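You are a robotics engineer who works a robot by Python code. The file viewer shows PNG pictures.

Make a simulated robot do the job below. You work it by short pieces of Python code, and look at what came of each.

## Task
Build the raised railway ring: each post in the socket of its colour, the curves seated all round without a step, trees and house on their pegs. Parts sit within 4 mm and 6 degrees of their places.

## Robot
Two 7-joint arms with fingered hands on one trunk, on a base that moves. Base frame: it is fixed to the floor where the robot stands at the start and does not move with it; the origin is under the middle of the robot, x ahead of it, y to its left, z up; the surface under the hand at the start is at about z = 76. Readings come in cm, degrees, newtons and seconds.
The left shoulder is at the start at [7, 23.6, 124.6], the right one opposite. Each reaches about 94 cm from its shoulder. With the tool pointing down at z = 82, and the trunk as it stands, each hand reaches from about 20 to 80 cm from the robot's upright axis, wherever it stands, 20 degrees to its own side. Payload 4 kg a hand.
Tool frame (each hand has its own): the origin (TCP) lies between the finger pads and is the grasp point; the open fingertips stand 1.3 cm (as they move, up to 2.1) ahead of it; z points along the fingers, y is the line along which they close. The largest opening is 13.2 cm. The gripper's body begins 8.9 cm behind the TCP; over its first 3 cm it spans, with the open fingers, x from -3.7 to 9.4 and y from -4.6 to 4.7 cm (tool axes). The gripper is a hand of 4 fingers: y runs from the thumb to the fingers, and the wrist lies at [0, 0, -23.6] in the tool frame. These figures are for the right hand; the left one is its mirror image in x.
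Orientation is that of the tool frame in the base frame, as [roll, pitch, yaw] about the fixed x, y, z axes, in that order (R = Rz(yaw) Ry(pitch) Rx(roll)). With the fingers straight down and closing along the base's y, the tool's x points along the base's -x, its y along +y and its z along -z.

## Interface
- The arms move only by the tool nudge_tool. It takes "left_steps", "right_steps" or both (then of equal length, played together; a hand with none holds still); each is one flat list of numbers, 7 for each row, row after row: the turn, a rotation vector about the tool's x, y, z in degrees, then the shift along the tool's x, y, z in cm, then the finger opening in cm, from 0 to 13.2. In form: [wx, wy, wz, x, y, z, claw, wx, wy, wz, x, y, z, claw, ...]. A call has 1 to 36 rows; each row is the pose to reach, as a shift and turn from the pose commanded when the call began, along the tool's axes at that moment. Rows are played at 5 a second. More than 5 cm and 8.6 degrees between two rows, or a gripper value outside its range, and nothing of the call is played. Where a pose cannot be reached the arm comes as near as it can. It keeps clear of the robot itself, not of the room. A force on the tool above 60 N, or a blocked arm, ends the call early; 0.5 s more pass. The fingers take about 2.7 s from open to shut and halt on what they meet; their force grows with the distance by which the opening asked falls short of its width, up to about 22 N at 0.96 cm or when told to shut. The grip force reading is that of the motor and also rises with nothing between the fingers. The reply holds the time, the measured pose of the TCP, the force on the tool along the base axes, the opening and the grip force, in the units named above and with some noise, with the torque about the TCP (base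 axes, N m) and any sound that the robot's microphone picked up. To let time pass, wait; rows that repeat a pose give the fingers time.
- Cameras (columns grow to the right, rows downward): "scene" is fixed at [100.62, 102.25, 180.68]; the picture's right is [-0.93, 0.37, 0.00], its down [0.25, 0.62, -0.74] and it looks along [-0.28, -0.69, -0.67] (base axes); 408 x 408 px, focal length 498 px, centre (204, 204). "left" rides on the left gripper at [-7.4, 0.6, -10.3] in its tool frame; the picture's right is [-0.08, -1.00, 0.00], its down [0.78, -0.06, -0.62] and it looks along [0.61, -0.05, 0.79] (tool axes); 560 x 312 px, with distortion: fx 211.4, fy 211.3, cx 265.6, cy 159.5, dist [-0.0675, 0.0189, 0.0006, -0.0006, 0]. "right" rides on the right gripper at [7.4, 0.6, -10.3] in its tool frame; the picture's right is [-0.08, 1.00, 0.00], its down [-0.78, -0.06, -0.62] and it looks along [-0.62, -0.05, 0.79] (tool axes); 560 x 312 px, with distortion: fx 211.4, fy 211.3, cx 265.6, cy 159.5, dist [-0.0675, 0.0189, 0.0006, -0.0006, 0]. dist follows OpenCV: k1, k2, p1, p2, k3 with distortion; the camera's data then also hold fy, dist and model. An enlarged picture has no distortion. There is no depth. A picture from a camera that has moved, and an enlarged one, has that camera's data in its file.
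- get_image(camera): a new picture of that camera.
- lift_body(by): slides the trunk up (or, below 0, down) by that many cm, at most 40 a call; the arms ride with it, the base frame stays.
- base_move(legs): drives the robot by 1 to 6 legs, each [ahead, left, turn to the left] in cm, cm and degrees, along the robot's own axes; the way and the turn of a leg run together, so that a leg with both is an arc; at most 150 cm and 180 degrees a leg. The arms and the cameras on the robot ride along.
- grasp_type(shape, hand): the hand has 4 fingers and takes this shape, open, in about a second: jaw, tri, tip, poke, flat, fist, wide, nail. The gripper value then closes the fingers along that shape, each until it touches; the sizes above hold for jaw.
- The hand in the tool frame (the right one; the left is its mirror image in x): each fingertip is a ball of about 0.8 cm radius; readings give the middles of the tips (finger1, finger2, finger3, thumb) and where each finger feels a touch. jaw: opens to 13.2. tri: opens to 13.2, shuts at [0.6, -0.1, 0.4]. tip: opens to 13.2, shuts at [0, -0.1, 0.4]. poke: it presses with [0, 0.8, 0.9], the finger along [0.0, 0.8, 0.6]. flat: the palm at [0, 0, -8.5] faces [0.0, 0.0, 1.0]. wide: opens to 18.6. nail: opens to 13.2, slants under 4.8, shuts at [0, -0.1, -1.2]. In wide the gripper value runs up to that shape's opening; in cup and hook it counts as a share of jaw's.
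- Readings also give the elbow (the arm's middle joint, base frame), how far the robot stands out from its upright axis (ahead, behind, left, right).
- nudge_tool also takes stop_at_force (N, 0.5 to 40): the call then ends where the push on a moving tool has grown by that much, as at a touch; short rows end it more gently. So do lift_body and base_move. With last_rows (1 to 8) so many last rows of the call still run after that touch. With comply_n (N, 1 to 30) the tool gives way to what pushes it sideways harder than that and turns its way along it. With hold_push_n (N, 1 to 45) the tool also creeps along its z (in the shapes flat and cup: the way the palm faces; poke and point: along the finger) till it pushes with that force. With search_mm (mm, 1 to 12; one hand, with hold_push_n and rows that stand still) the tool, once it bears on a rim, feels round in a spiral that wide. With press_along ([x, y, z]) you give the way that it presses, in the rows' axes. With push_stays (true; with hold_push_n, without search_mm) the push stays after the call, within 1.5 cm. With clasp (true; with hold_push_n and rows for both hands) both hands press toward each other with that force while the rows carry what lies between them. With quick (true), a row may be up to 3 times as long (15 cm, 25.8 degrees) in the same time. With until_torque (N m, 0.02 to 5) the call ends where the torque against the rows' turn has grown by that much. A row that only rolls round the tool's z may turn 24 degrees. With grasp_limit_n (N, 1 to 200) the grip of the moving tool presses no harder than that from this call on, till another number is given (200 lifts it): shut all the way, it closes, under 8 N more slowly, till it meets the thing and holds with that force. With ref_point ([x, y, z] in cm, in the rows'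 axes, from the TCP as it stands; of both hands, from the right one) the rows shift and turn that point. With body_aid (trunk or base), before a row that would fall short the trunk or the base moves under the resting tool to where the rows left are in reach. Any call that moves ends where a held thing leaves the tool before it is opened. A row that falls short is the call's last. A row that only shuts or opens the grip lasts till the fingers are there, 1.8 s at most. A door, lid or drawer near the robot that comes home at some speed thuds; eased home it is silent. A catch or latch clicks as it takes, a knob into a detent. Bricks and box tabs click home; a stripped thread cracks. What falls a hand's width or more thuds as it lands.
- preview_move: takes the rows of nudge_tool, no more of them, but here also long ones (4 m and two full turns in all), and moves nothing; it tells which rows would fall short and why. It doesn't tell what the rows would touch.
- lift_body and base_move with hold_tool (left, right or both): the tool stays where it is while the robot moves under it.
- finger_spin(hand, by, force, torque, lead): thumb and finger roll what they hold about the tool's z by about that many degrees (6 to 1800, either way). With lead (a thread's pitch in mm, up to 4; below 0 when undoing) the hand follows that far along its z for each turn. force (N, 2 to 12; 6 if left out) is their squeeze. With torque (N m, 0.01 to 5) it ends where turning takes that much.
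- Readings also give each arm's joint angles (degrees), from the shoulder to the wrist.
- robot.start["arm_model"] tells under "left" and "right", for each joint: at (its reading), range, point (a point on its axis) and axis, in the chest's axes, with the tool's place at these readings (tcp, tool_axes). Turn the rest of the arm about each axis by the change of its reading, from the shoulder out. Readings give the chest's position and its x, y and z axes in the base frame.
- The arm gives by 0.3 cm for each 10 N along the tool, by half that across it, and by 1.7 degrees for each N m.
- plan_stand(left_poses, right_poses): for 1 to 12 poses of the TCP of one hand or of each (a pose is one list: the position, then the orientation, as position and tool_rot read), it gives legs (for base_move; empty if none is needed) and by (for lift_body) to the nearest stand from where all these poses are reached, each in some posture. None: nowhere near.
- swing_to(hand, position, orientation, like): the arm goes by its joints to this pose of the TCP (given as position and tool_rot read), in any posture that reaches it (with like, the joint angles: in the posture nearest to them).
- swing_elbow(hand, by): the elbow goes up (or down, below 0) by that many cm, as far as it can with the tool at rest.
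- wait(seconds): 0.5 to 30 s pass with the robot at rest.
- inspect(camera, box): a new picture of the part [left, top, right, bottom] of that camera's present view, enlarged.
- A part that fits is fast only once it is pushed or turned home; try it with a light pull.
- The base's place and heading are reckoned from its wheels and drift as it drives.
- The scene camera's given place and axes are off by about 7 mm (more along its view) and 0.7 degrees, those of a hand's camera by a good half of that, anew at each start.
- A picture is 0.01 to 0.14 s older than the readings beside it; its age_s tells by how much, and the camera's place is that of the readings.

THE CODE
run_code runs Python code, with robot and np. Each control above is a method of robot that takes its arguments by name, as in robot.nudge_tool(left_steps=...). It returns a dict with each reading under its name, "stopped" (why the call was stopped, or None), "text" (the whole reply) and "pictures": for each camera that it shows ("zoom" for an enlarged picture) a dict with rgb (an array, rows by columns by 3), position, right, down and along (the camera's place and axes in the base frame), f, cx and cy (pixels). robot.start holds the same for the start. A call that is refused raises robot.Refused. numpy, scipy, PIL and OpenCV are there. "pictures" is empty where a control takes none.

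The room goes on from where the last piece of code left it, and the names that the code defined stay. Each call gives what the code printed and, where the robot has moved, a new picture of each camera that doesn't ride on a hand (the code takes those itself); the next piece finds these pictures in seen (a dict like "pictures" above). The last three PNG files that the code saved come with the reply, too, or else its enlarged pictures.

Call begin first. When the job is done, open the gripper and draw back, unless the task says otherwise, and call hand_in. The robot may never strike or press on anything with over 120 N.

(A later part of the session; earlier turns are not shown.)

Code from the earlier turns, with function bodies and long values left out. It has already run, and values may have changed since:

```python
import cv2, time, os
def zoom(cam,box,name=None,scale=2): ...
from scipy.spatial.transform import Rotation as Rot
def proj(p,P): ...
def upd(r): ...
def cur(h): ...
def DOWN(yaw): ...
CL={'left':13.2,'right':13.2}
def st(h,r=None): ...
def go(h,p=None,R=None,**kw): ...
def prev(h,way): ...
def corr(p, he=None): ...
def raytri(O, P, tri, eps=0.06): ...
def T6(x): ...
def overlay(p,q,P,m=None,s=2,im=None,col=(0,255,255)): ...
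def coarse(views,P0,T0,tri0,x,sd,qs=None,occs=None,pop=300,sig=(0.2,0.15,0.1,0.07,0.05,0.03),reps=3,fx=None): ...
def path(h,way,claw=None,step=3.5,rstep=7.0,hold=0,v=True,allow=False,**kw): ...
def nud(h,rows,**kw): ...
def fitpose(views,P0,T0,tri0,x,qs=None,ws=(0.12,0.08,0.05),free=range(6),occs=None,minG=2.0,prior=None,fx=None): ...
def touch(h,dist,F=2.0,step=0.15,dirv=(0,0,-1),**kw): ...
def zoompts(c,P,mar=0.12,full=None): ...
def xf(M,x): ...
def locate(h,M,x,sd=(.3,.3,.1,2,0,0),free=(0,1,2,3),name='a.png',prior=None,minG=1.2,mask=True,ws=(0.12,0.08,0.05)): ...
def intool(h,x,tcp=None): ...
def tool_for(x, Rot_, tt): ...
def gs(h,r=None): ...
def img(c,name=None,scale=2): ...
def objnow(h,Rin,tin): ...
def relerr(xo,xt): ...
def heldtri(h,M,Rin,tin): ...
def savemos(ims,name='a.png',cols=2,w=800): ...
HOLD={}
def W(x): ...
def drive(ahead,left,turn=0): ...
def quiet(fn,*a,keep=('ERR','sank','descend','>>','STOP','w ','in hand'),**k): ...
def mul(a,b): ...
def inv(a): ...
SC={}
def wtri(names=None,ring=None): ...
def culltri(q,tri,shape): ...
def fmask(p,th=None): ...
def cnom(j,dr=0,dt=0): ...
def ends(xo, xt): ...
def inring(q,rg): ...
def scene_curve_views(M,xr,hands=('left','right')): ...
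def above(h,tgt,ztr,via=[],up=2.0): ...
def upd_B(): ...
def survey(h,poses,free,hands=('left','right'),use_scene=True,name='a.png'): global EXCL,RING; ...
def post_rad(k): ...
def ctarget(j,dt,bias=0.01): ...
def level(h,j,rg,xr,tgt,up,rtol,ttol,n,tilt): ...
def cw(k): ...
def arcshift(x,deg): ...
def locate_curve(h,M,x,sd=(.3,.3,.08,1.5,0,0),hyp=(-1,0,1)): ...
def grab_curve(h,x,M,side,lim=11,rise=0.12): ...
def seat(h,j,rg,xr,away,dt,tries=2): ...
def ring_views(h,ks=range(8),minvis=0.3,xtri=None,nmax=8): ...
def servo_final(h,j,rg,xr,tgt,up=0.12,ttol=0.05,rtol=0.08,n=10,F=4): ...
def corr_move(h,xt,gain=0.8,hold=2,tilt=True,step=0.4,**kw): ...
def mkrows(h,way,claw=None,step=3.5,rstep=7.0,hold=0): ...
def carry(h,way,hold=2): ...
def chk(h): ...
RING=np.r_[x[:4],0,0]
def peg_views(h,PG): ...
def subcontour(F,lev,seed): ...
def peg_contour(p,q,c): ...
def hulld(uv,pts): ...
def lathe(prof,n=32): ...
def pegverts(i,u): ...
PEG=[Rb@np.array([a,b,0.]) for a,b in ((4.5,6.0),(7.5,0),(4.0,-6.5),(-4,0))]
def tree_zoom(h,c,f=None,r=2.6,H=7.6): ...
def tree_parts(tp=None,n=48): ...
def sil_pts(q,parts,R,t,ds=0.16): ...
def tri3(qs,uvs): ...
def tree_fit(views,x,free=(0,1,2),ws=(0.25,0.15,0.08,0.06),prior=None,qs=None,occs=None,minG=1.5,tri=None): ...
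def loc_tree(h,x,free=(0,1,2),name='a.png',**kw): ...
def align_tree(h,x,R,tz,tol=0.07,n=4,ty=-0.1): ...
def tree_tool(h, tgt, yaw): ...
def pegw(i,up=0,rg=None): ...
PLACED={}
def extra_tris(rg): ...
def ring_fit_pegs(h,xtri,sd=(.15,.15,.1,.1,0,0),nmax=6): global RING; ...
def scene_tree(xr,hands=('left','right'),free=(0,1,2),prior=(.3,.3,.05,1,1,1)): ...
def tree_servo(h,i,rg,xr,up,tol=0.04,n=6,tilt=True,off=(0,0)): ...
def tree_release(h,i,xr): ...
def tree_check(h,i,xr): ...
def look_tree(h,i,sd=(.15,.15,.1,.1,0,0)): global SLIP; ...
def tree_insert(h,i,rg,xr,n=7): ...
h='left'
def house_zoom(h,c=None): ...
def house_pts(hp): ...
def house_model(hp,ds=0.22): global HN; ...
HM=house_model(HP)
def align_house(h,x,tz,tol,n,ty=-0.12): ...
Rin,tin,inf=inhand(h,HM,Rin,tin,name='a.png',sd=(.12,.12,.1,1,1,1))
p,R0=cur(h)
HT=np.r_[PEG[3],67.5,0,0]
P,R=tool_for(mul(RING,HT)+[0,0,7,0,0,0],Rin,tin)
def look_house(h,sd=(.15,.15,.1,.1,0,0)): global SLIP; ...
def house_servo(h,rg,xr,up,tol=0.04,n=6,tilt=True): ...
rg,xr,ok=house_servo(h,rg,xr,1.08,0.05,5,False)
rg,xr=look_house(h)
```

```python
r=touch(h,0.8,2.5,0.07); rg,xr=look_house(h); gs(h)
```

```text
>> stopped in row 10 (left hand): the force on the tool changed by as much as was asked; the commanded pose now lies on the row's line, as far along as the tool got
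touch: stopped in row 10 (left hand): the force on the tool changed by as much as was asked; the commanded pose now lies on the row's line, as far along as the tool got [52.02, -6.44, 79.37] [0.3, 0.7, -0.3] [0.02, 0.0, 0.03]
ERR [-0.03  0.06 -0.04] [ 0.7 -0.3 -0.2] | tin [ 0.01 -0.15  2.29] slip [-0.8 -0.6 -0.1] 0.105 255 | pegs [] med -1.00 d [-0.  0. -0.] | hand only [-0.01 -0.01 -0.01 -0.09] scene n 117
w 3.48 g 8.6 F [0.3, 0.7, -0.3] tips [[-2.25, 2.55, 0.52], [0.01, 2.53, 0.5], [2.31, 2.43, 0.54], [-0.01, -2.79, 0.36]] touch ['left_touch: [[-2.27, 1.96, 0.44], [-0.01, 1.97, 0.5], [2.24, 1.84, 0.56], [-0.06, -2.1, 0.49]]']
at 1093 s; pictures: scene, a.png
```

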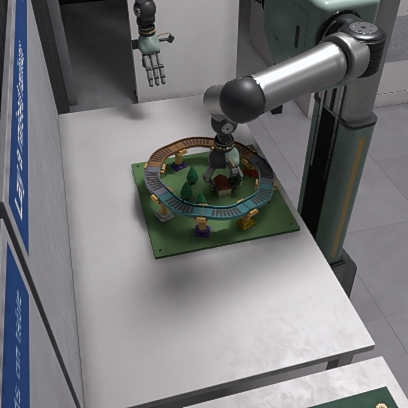

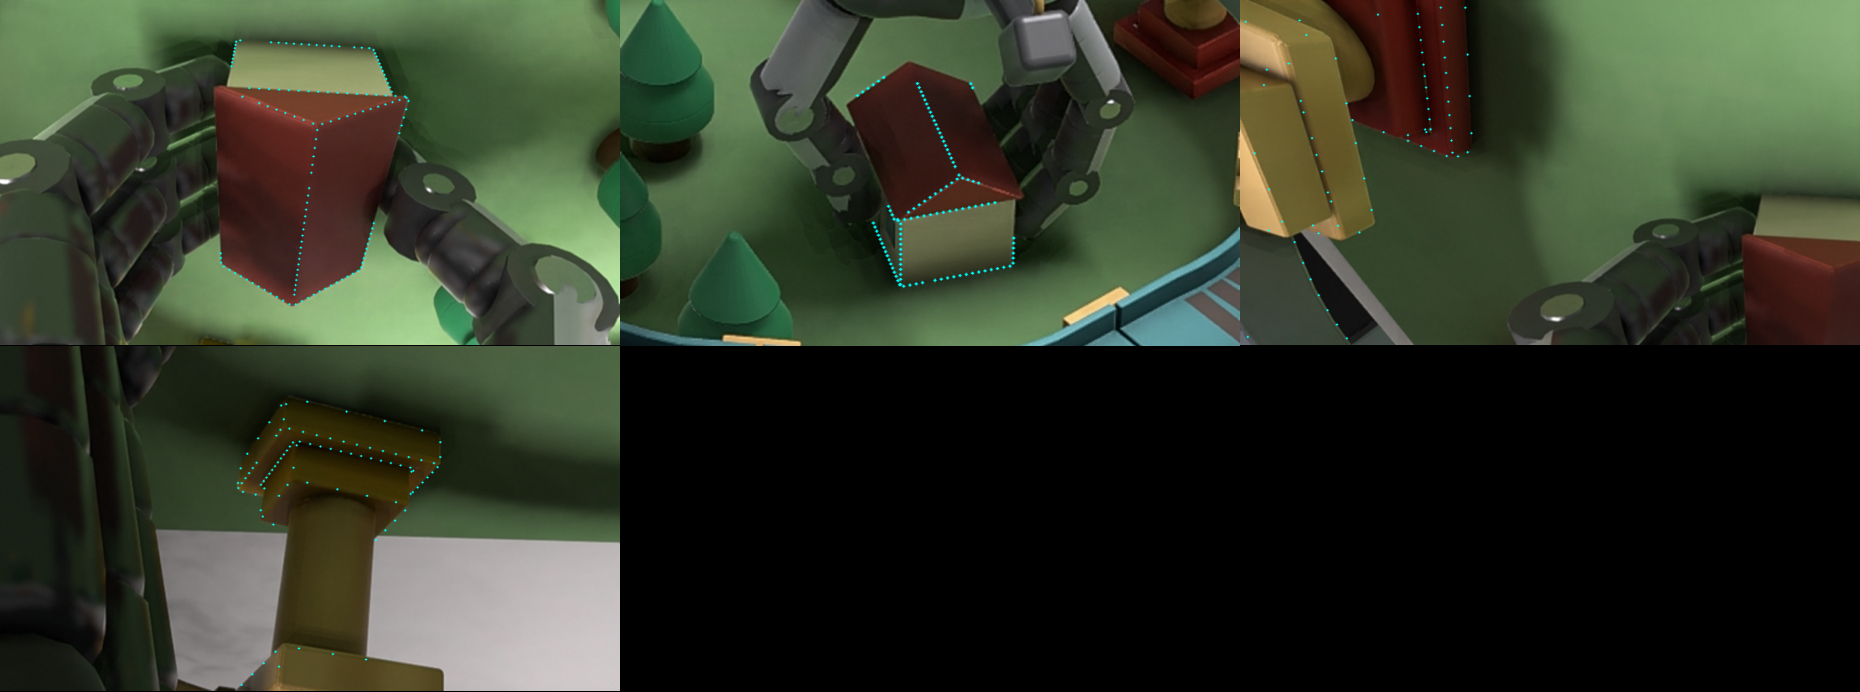

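```python
for w in (4.2,5.0,6.4): CL[h]=w; nud(h,[[0,0,0,0,0,0,w]]*3)
gs(h); p,R=cur(h); go(h,p+[0,0,4],R,step=0.8,hold=2,v=False)
PLACED[3]=(HM[2],xr); rg,ims,txt=ring_fit_pegs(h,np.zeros((0,3,3)))
x,inf=locate(h,HM,mul(rg,xr),sd=(.05,.05,.05,.4,.4,.4),free=range(6)); xr=mul(inv(rg),x); PLACED[3]=(HM[2],xr); print('HOUSE',relerr(xr,HT))
path(h,[([p[0],p[1],94],R)],step=2,hold=1); go(h,claw=13.2,hold=1); f=img(h,'h.png')
```

```text
w 6.3 g 0.1 F [-0.4, -0.4, 0.2] tips [[-2.39, 3.91, 0.45], [-0.04, 4.0, 0.47], [2.22, 3.96, 0.52], [-0.02, -4.03, 0.34]] touch []
loc [52.039 -6.432 77.049 81.609 -0.046  1.04 ] sc 0.76 0.082 189 0.93 sig [0.011 0.012 0.016 0.111 0.137 0.196]
HOUSE (array([-0.01 ,  0.065, -0.068]), array([ 1.046, -0.021, -0.28 ]))
left pos [52.16, -6.29, 94.05] rot [-179.9, 0.0, -98.3] F [0.0, -0.1, -0.3] w 6.35 g 0.1 q [106.5, 21.2, -109.6, 132.4, -69.7, 2.3, 11.5]
left pos [52.12, -6.21, 93.95] rot [-180.0, 0.0, -98.3] F [0.0, 0.0, 0.7] w 13.21 g 0.0 q [106.4, 21.2, -109.7, 132.3, -69.6, 2.2, 11.5]
at 1102 s; pictures: scene, a.png, h.png
```

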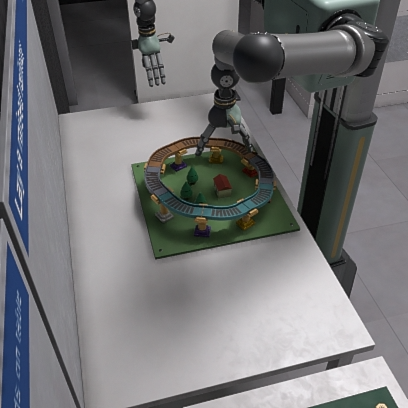

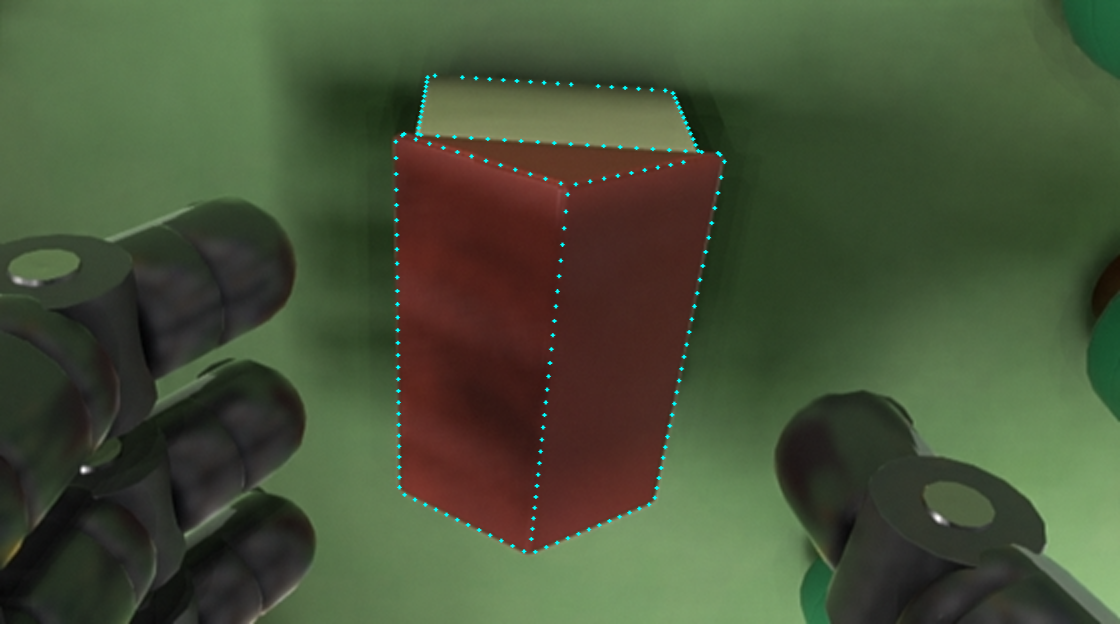

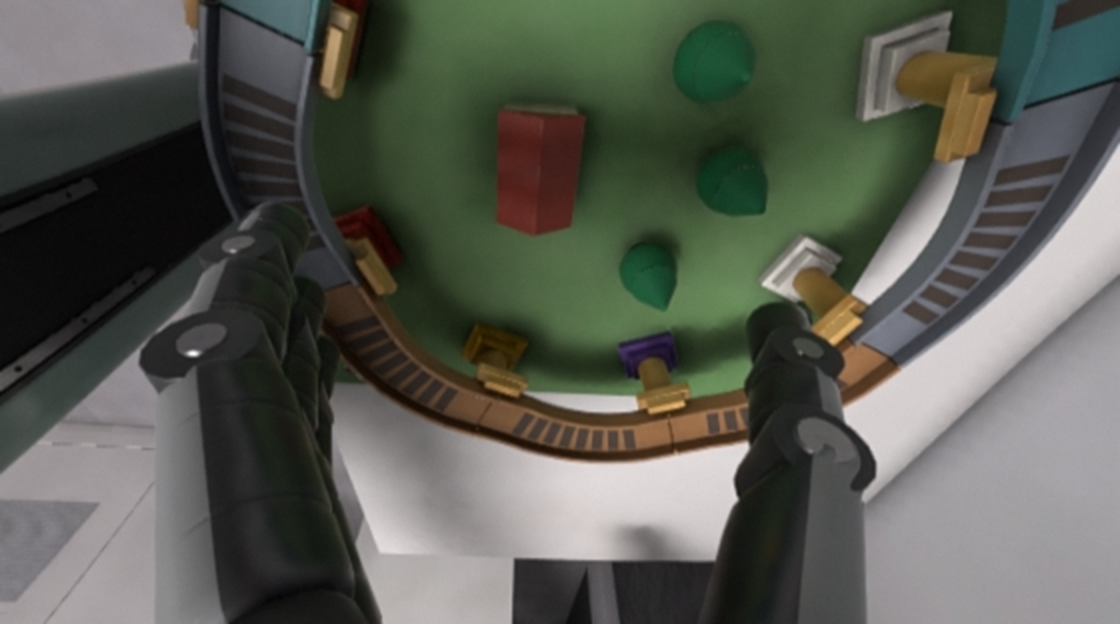

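```python
names=['C%d'%k for k in range(8)]+['P%d'%k for k in range(8)]
poses=[([54,-4,95],82),([58,-14,95],90),([62,-6,95],135),([60,-4,95],180),([50,-2,95],120),([52,-4,95],40),([56,0,95],0)]
FV=[]; 
for P,yw in poses:
    go(h,P,DOWN(yw),hold=2,v=False)
    rg,ims,txt=ring_fit_pegs(h,np.zeros((0,3,3)),nmax=8); f=img(h); q=corr(f); d={}
    for i,(tri,xr) in PLACED.items():
        R,t=T6(mul(rg,xr)); V=tri.reshape(-1,3)@R.T+t; uv=proj(q,V)
        if (uv[:,0]>3).all() and (uv[:,0]<556).all() and (uv[:,1]>3).all() and (uv[:,1]<308).all():
            p=zoompts(h,V,mar=0.2,full=f); d[i]=(p,inring(corr(p),rg),fmask(p))
    FV.append(d)
ims=[]
for i in range(4):
    vs=[d[i] for d in FV if i in d]; other=np.concatenate([wtri(None,np.zeros(6))]+[tri@T6(x)[0].T+T6(x)[1] for k,(tri,x) in PLACED.items() if k!=i])
    if i<3:
        x,inf=tree_fit([v[0] for v in vs],PLACED[i][1],(0,1,2,4,5),ws=(0.15,0.1,0.07),qs=[v[1] for v in vs],occs=[v[2] for v in vs],tri=other,minG=1.2)
        print('tree',i,len(vs),'views err',(x[:3]-PEG[i]).round(2),'lean',np.degrees(T6(x)[0][:2,2]).round(1),inf['med']); ims.append(inf['ims'][0])
    else:
        x,inf=fitpose([v[0] for v in vs],*HM,PLACED[i][1],qs=[v[1] for v in vs],occs=[v[2] for v in vs],minG=1.2); e,a=relerr(x,HT)
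        print('house',len(vs),'views err',e.round(2),a.round(1),inf['med']); ims.append(overlay(vs[0][0],vs[0][1],xf(HM,x),inf['ms'][0]))
savemos(ims,'a.png',2,700)
```

```text
tree 0 5 views err [-0.03 -0.01 -0.07] lean [ 0.3 -0.1] 0.109
tree 1 6 views err [-0.03  0.05 -0.06] lean [ 0.3 -0.3] 0.106
tree 2 7 views err [-0.03  0.03 -0.06] lean [-0.  -0.5] 0.116
house 4 views err [ 0.02  0.06 -0.06] [ 0.5  0.1 -0.2] 0.128
at 1115 s; pictures: scene, a.png
```

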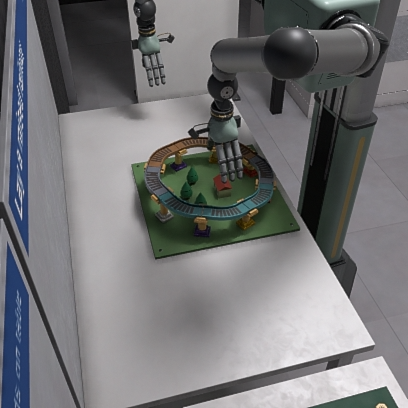

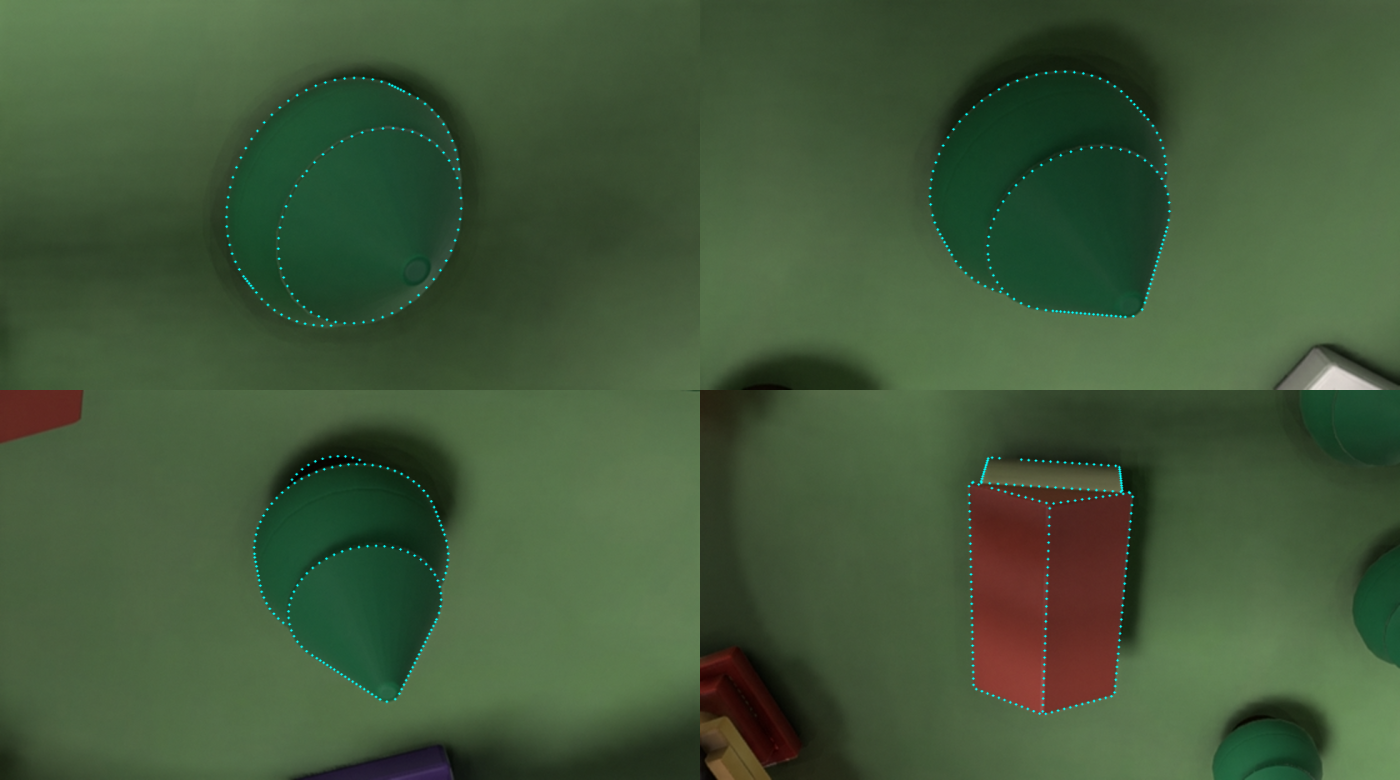

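```python
SV=quiet(survey,h,[([56,0,95],0),([52,-4,95],40),([50,-2,95],100),([56,-14,95],95),([64,-8,95],120),([60,-4,95],180)],names); st(h)
Z={k:ends(SC['C%d'%k][1],cnom(k)) for k in range(8)}
print('height step at each joint (cm)',[round(float(Z[k][0][2]-Z[(k-1)%8][1][2]),2) for k in range(8)])
print('side step at each joint (cm)',[round(float(Z[k][0][0]-Z[(k-1)%8][1][0]),2) for k in range(8)])
f=img(h,'h.png')
```

```text
ERR C0 [ 0.05 -0.01  0.07] [-0.1 -0.4  0.1] ends [0.06 0.01 0.06] [ 0.04 -0.03  0.05]
ERR C1 [0.04 0.07 0.05] [-0.  -0.   0.1] ends [0.02 0.08 0.05] [0.05 0.05 0.04]
ERR C2 [0.12 0.06 0.02] [-0.1  0.3  0.2] ends [0.11 0.11 0.05] [0.12 0.01 0.02]
ERR C3 [0.05 0.04 0.03] [-0.   0.2 -0.2] ends [0.01 0.05 0.04] [0.09 0.01 0.03]
ERR C4 [ 0.09 -0.    0.02] [-0.1  0.2 -0.3] ends [0.05 0.03 0.04] [ 0.11 -0.04  0.01]
ERR C5 [ 0.06 -0.04  0.02] [ 0.2 -0.2 -0.1] ends [ 0.06 -0.01 -0.01] [ 0.06 -0.06  0.03]
ERR C6 [ 0.1  -0.08  0.05] [ 0.1 -0.5 -0.4] ends [ 0.07 -0.04  0.01] [ 0.11 -0.11  0.05]
ERR C7 [ 0.02 -0.1   0.06] [ 0.  -0.5 -0.1] ends [ 0.05 -0.09  0.04] [-0.   -0.1   0.05]
ERR P0 [-0.04 -0.03  0.04] [ 0.   0.3 -0.2] top [-0.   -0.04  0.04]
ERR P1 [-0.03 -0.01  0.04] [ 0.   0.2 -0.1] top [-0.01 -0.01  0.04]
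ERR P2 [ 0.01 -0.    0.01] [-0.   0.1  0.9] top [ 0.03 -0.    0.01]
ERR P3 [-0.03 -0.07  0.01] [-0.7  0.5  0.3] top [0.01 0.   0.01]
ERR P4 [ 0.04  0.02 -0.03] [-0.   0.3  0.2] top [ 0.07  0.02 -0.03]
ERR P5 [ 0.1   0.04 -0.04] [ 0.2 -0.3  0.6] top [ 0.06  0.02 -0.04]
ERR P6 [-0.07 -0.02 -0.01] [0.1 0.5 0.3] top [-0.01 -0.03 -0.01]
ERR P7 [-0.04 -0.03  0.02] [0.1 0.1 0.1] top [-0.02 -0.05  0.02]
left pos [60.004, -3.984, 94.967] rot [179.993, -0.0, -0.286] F [0.2, -0.1, -0.6] w 13.21 g 0.0 q [107.5, 26.2, -111.5, 120.5, -70.5, 6.6, 93.1]
height step at each joint (cm) [0.01, 0.0, 0.0, 0.01, 0.01, -0.01, -0.02, -0.01]
side step at each joint (cm) [0.06, -0.02, 0.06, -0.11, -0.04, -0.06, 0.01, -0.07]
at 1125 s; pictures: scene, h.png
```

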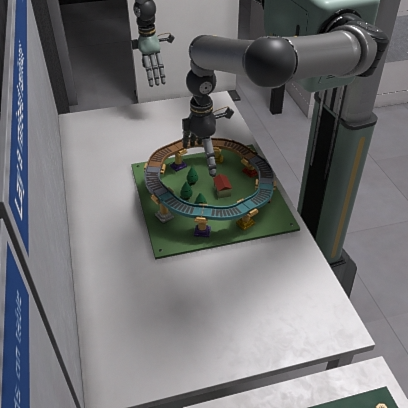

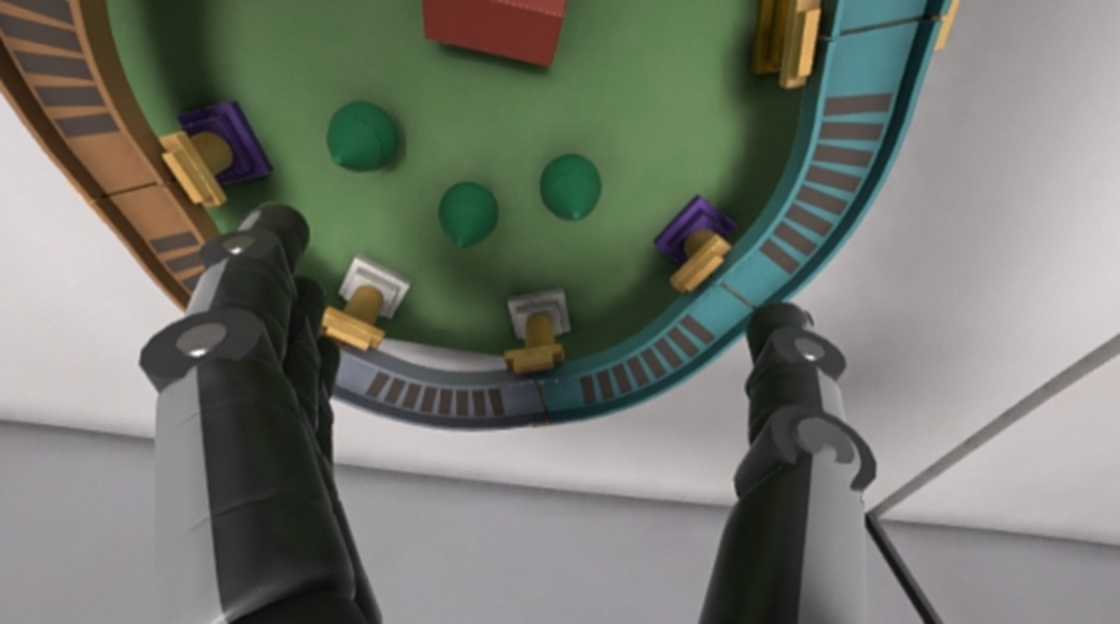

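```python
path('left',[([62,15,95],DOWN(180)),([60,36,93],DOWN(180))],hold=1)
drive(-14,0)
r=upd(robot.wait(seconds=3)); st('left'); st('right')
zoom('scene',[125,110,305,275],'s.png',3)
```

```text
left pos [60.08, 36.05, 92.99] rot [179.9, 0.0, 0.1] F [-0.2, 0.0, 0.2] w 13.21 g 0.0 q [117.8, 80.9, -125.1, 105.9, -81.4, 2.0, 24.8]
None [3.69, -12.43, -1.0] [3.59, -12.51, 126.47]
left pos [46.2, 36.23, 93.02] rot [179.9, 0.0, 0.1] F [-0.5, 0.4, 0.4] w 13.21 g 0.0 q [117.8, 80.9, -125.1, 105.9, -81.4, 2.0, 24.9]
right pos [42.36, -61.85, 91.76] rot [179.8, -0.3, 179.5] F [0.3, 0.5, 0.4] w 13.18 g 0.0 q [115.7, 83.9, -123.9, 110.1, -81.4, -0.1, 24.8]
at 1134 s; pictures: scene, s.png
```

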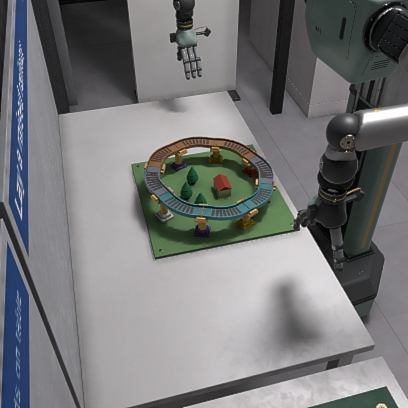

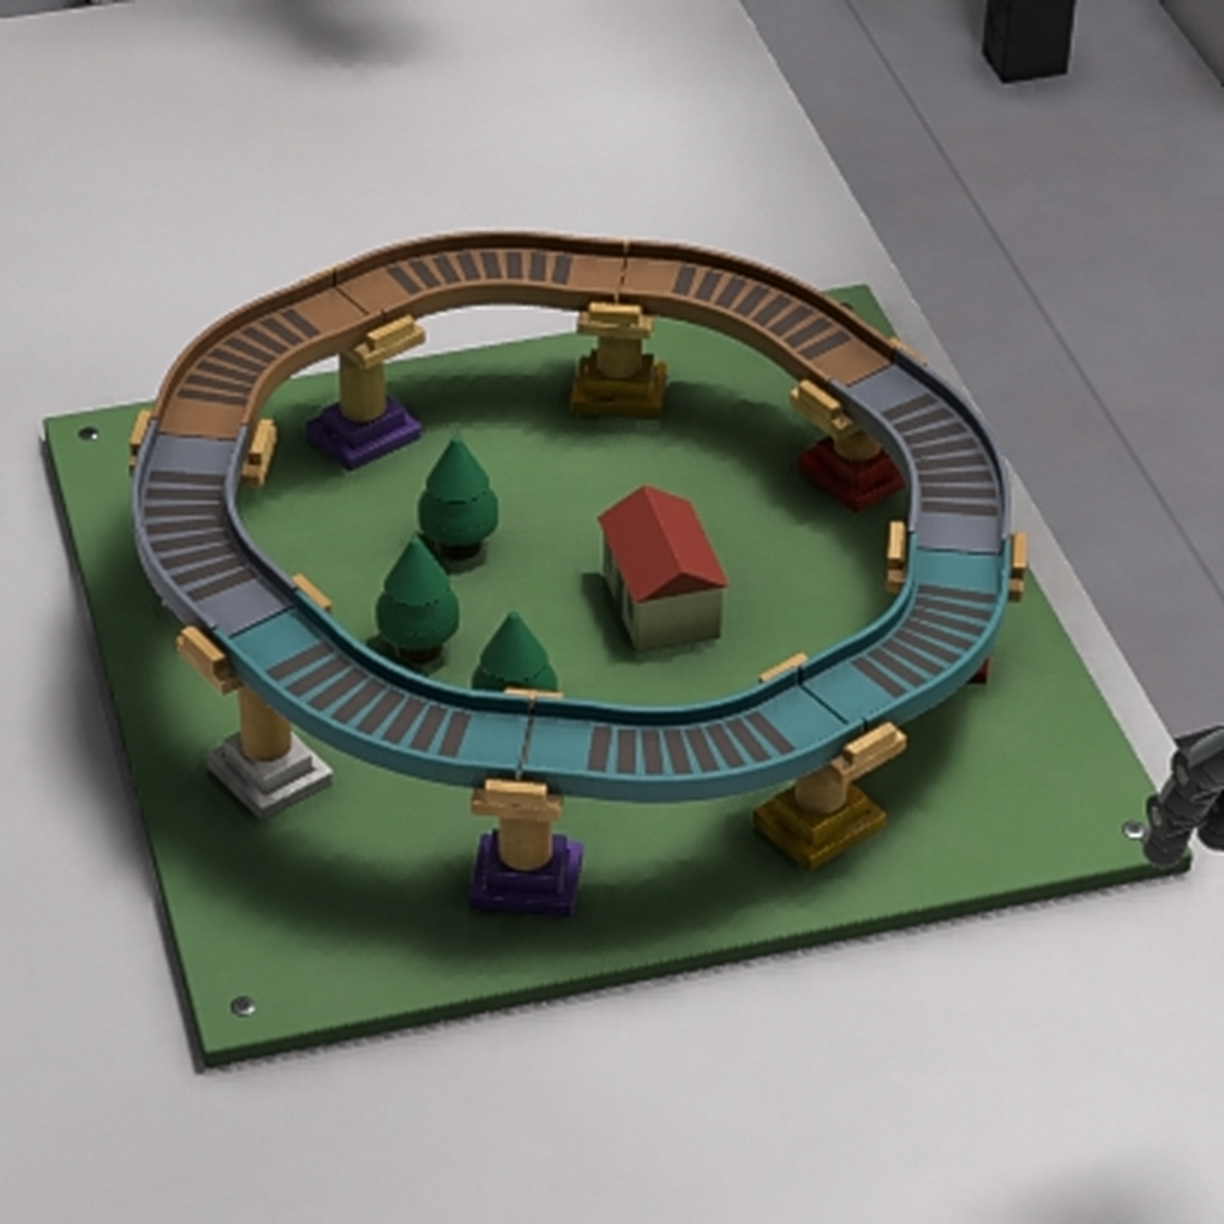

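Request:
hand_in()

```text
Handed in.
```

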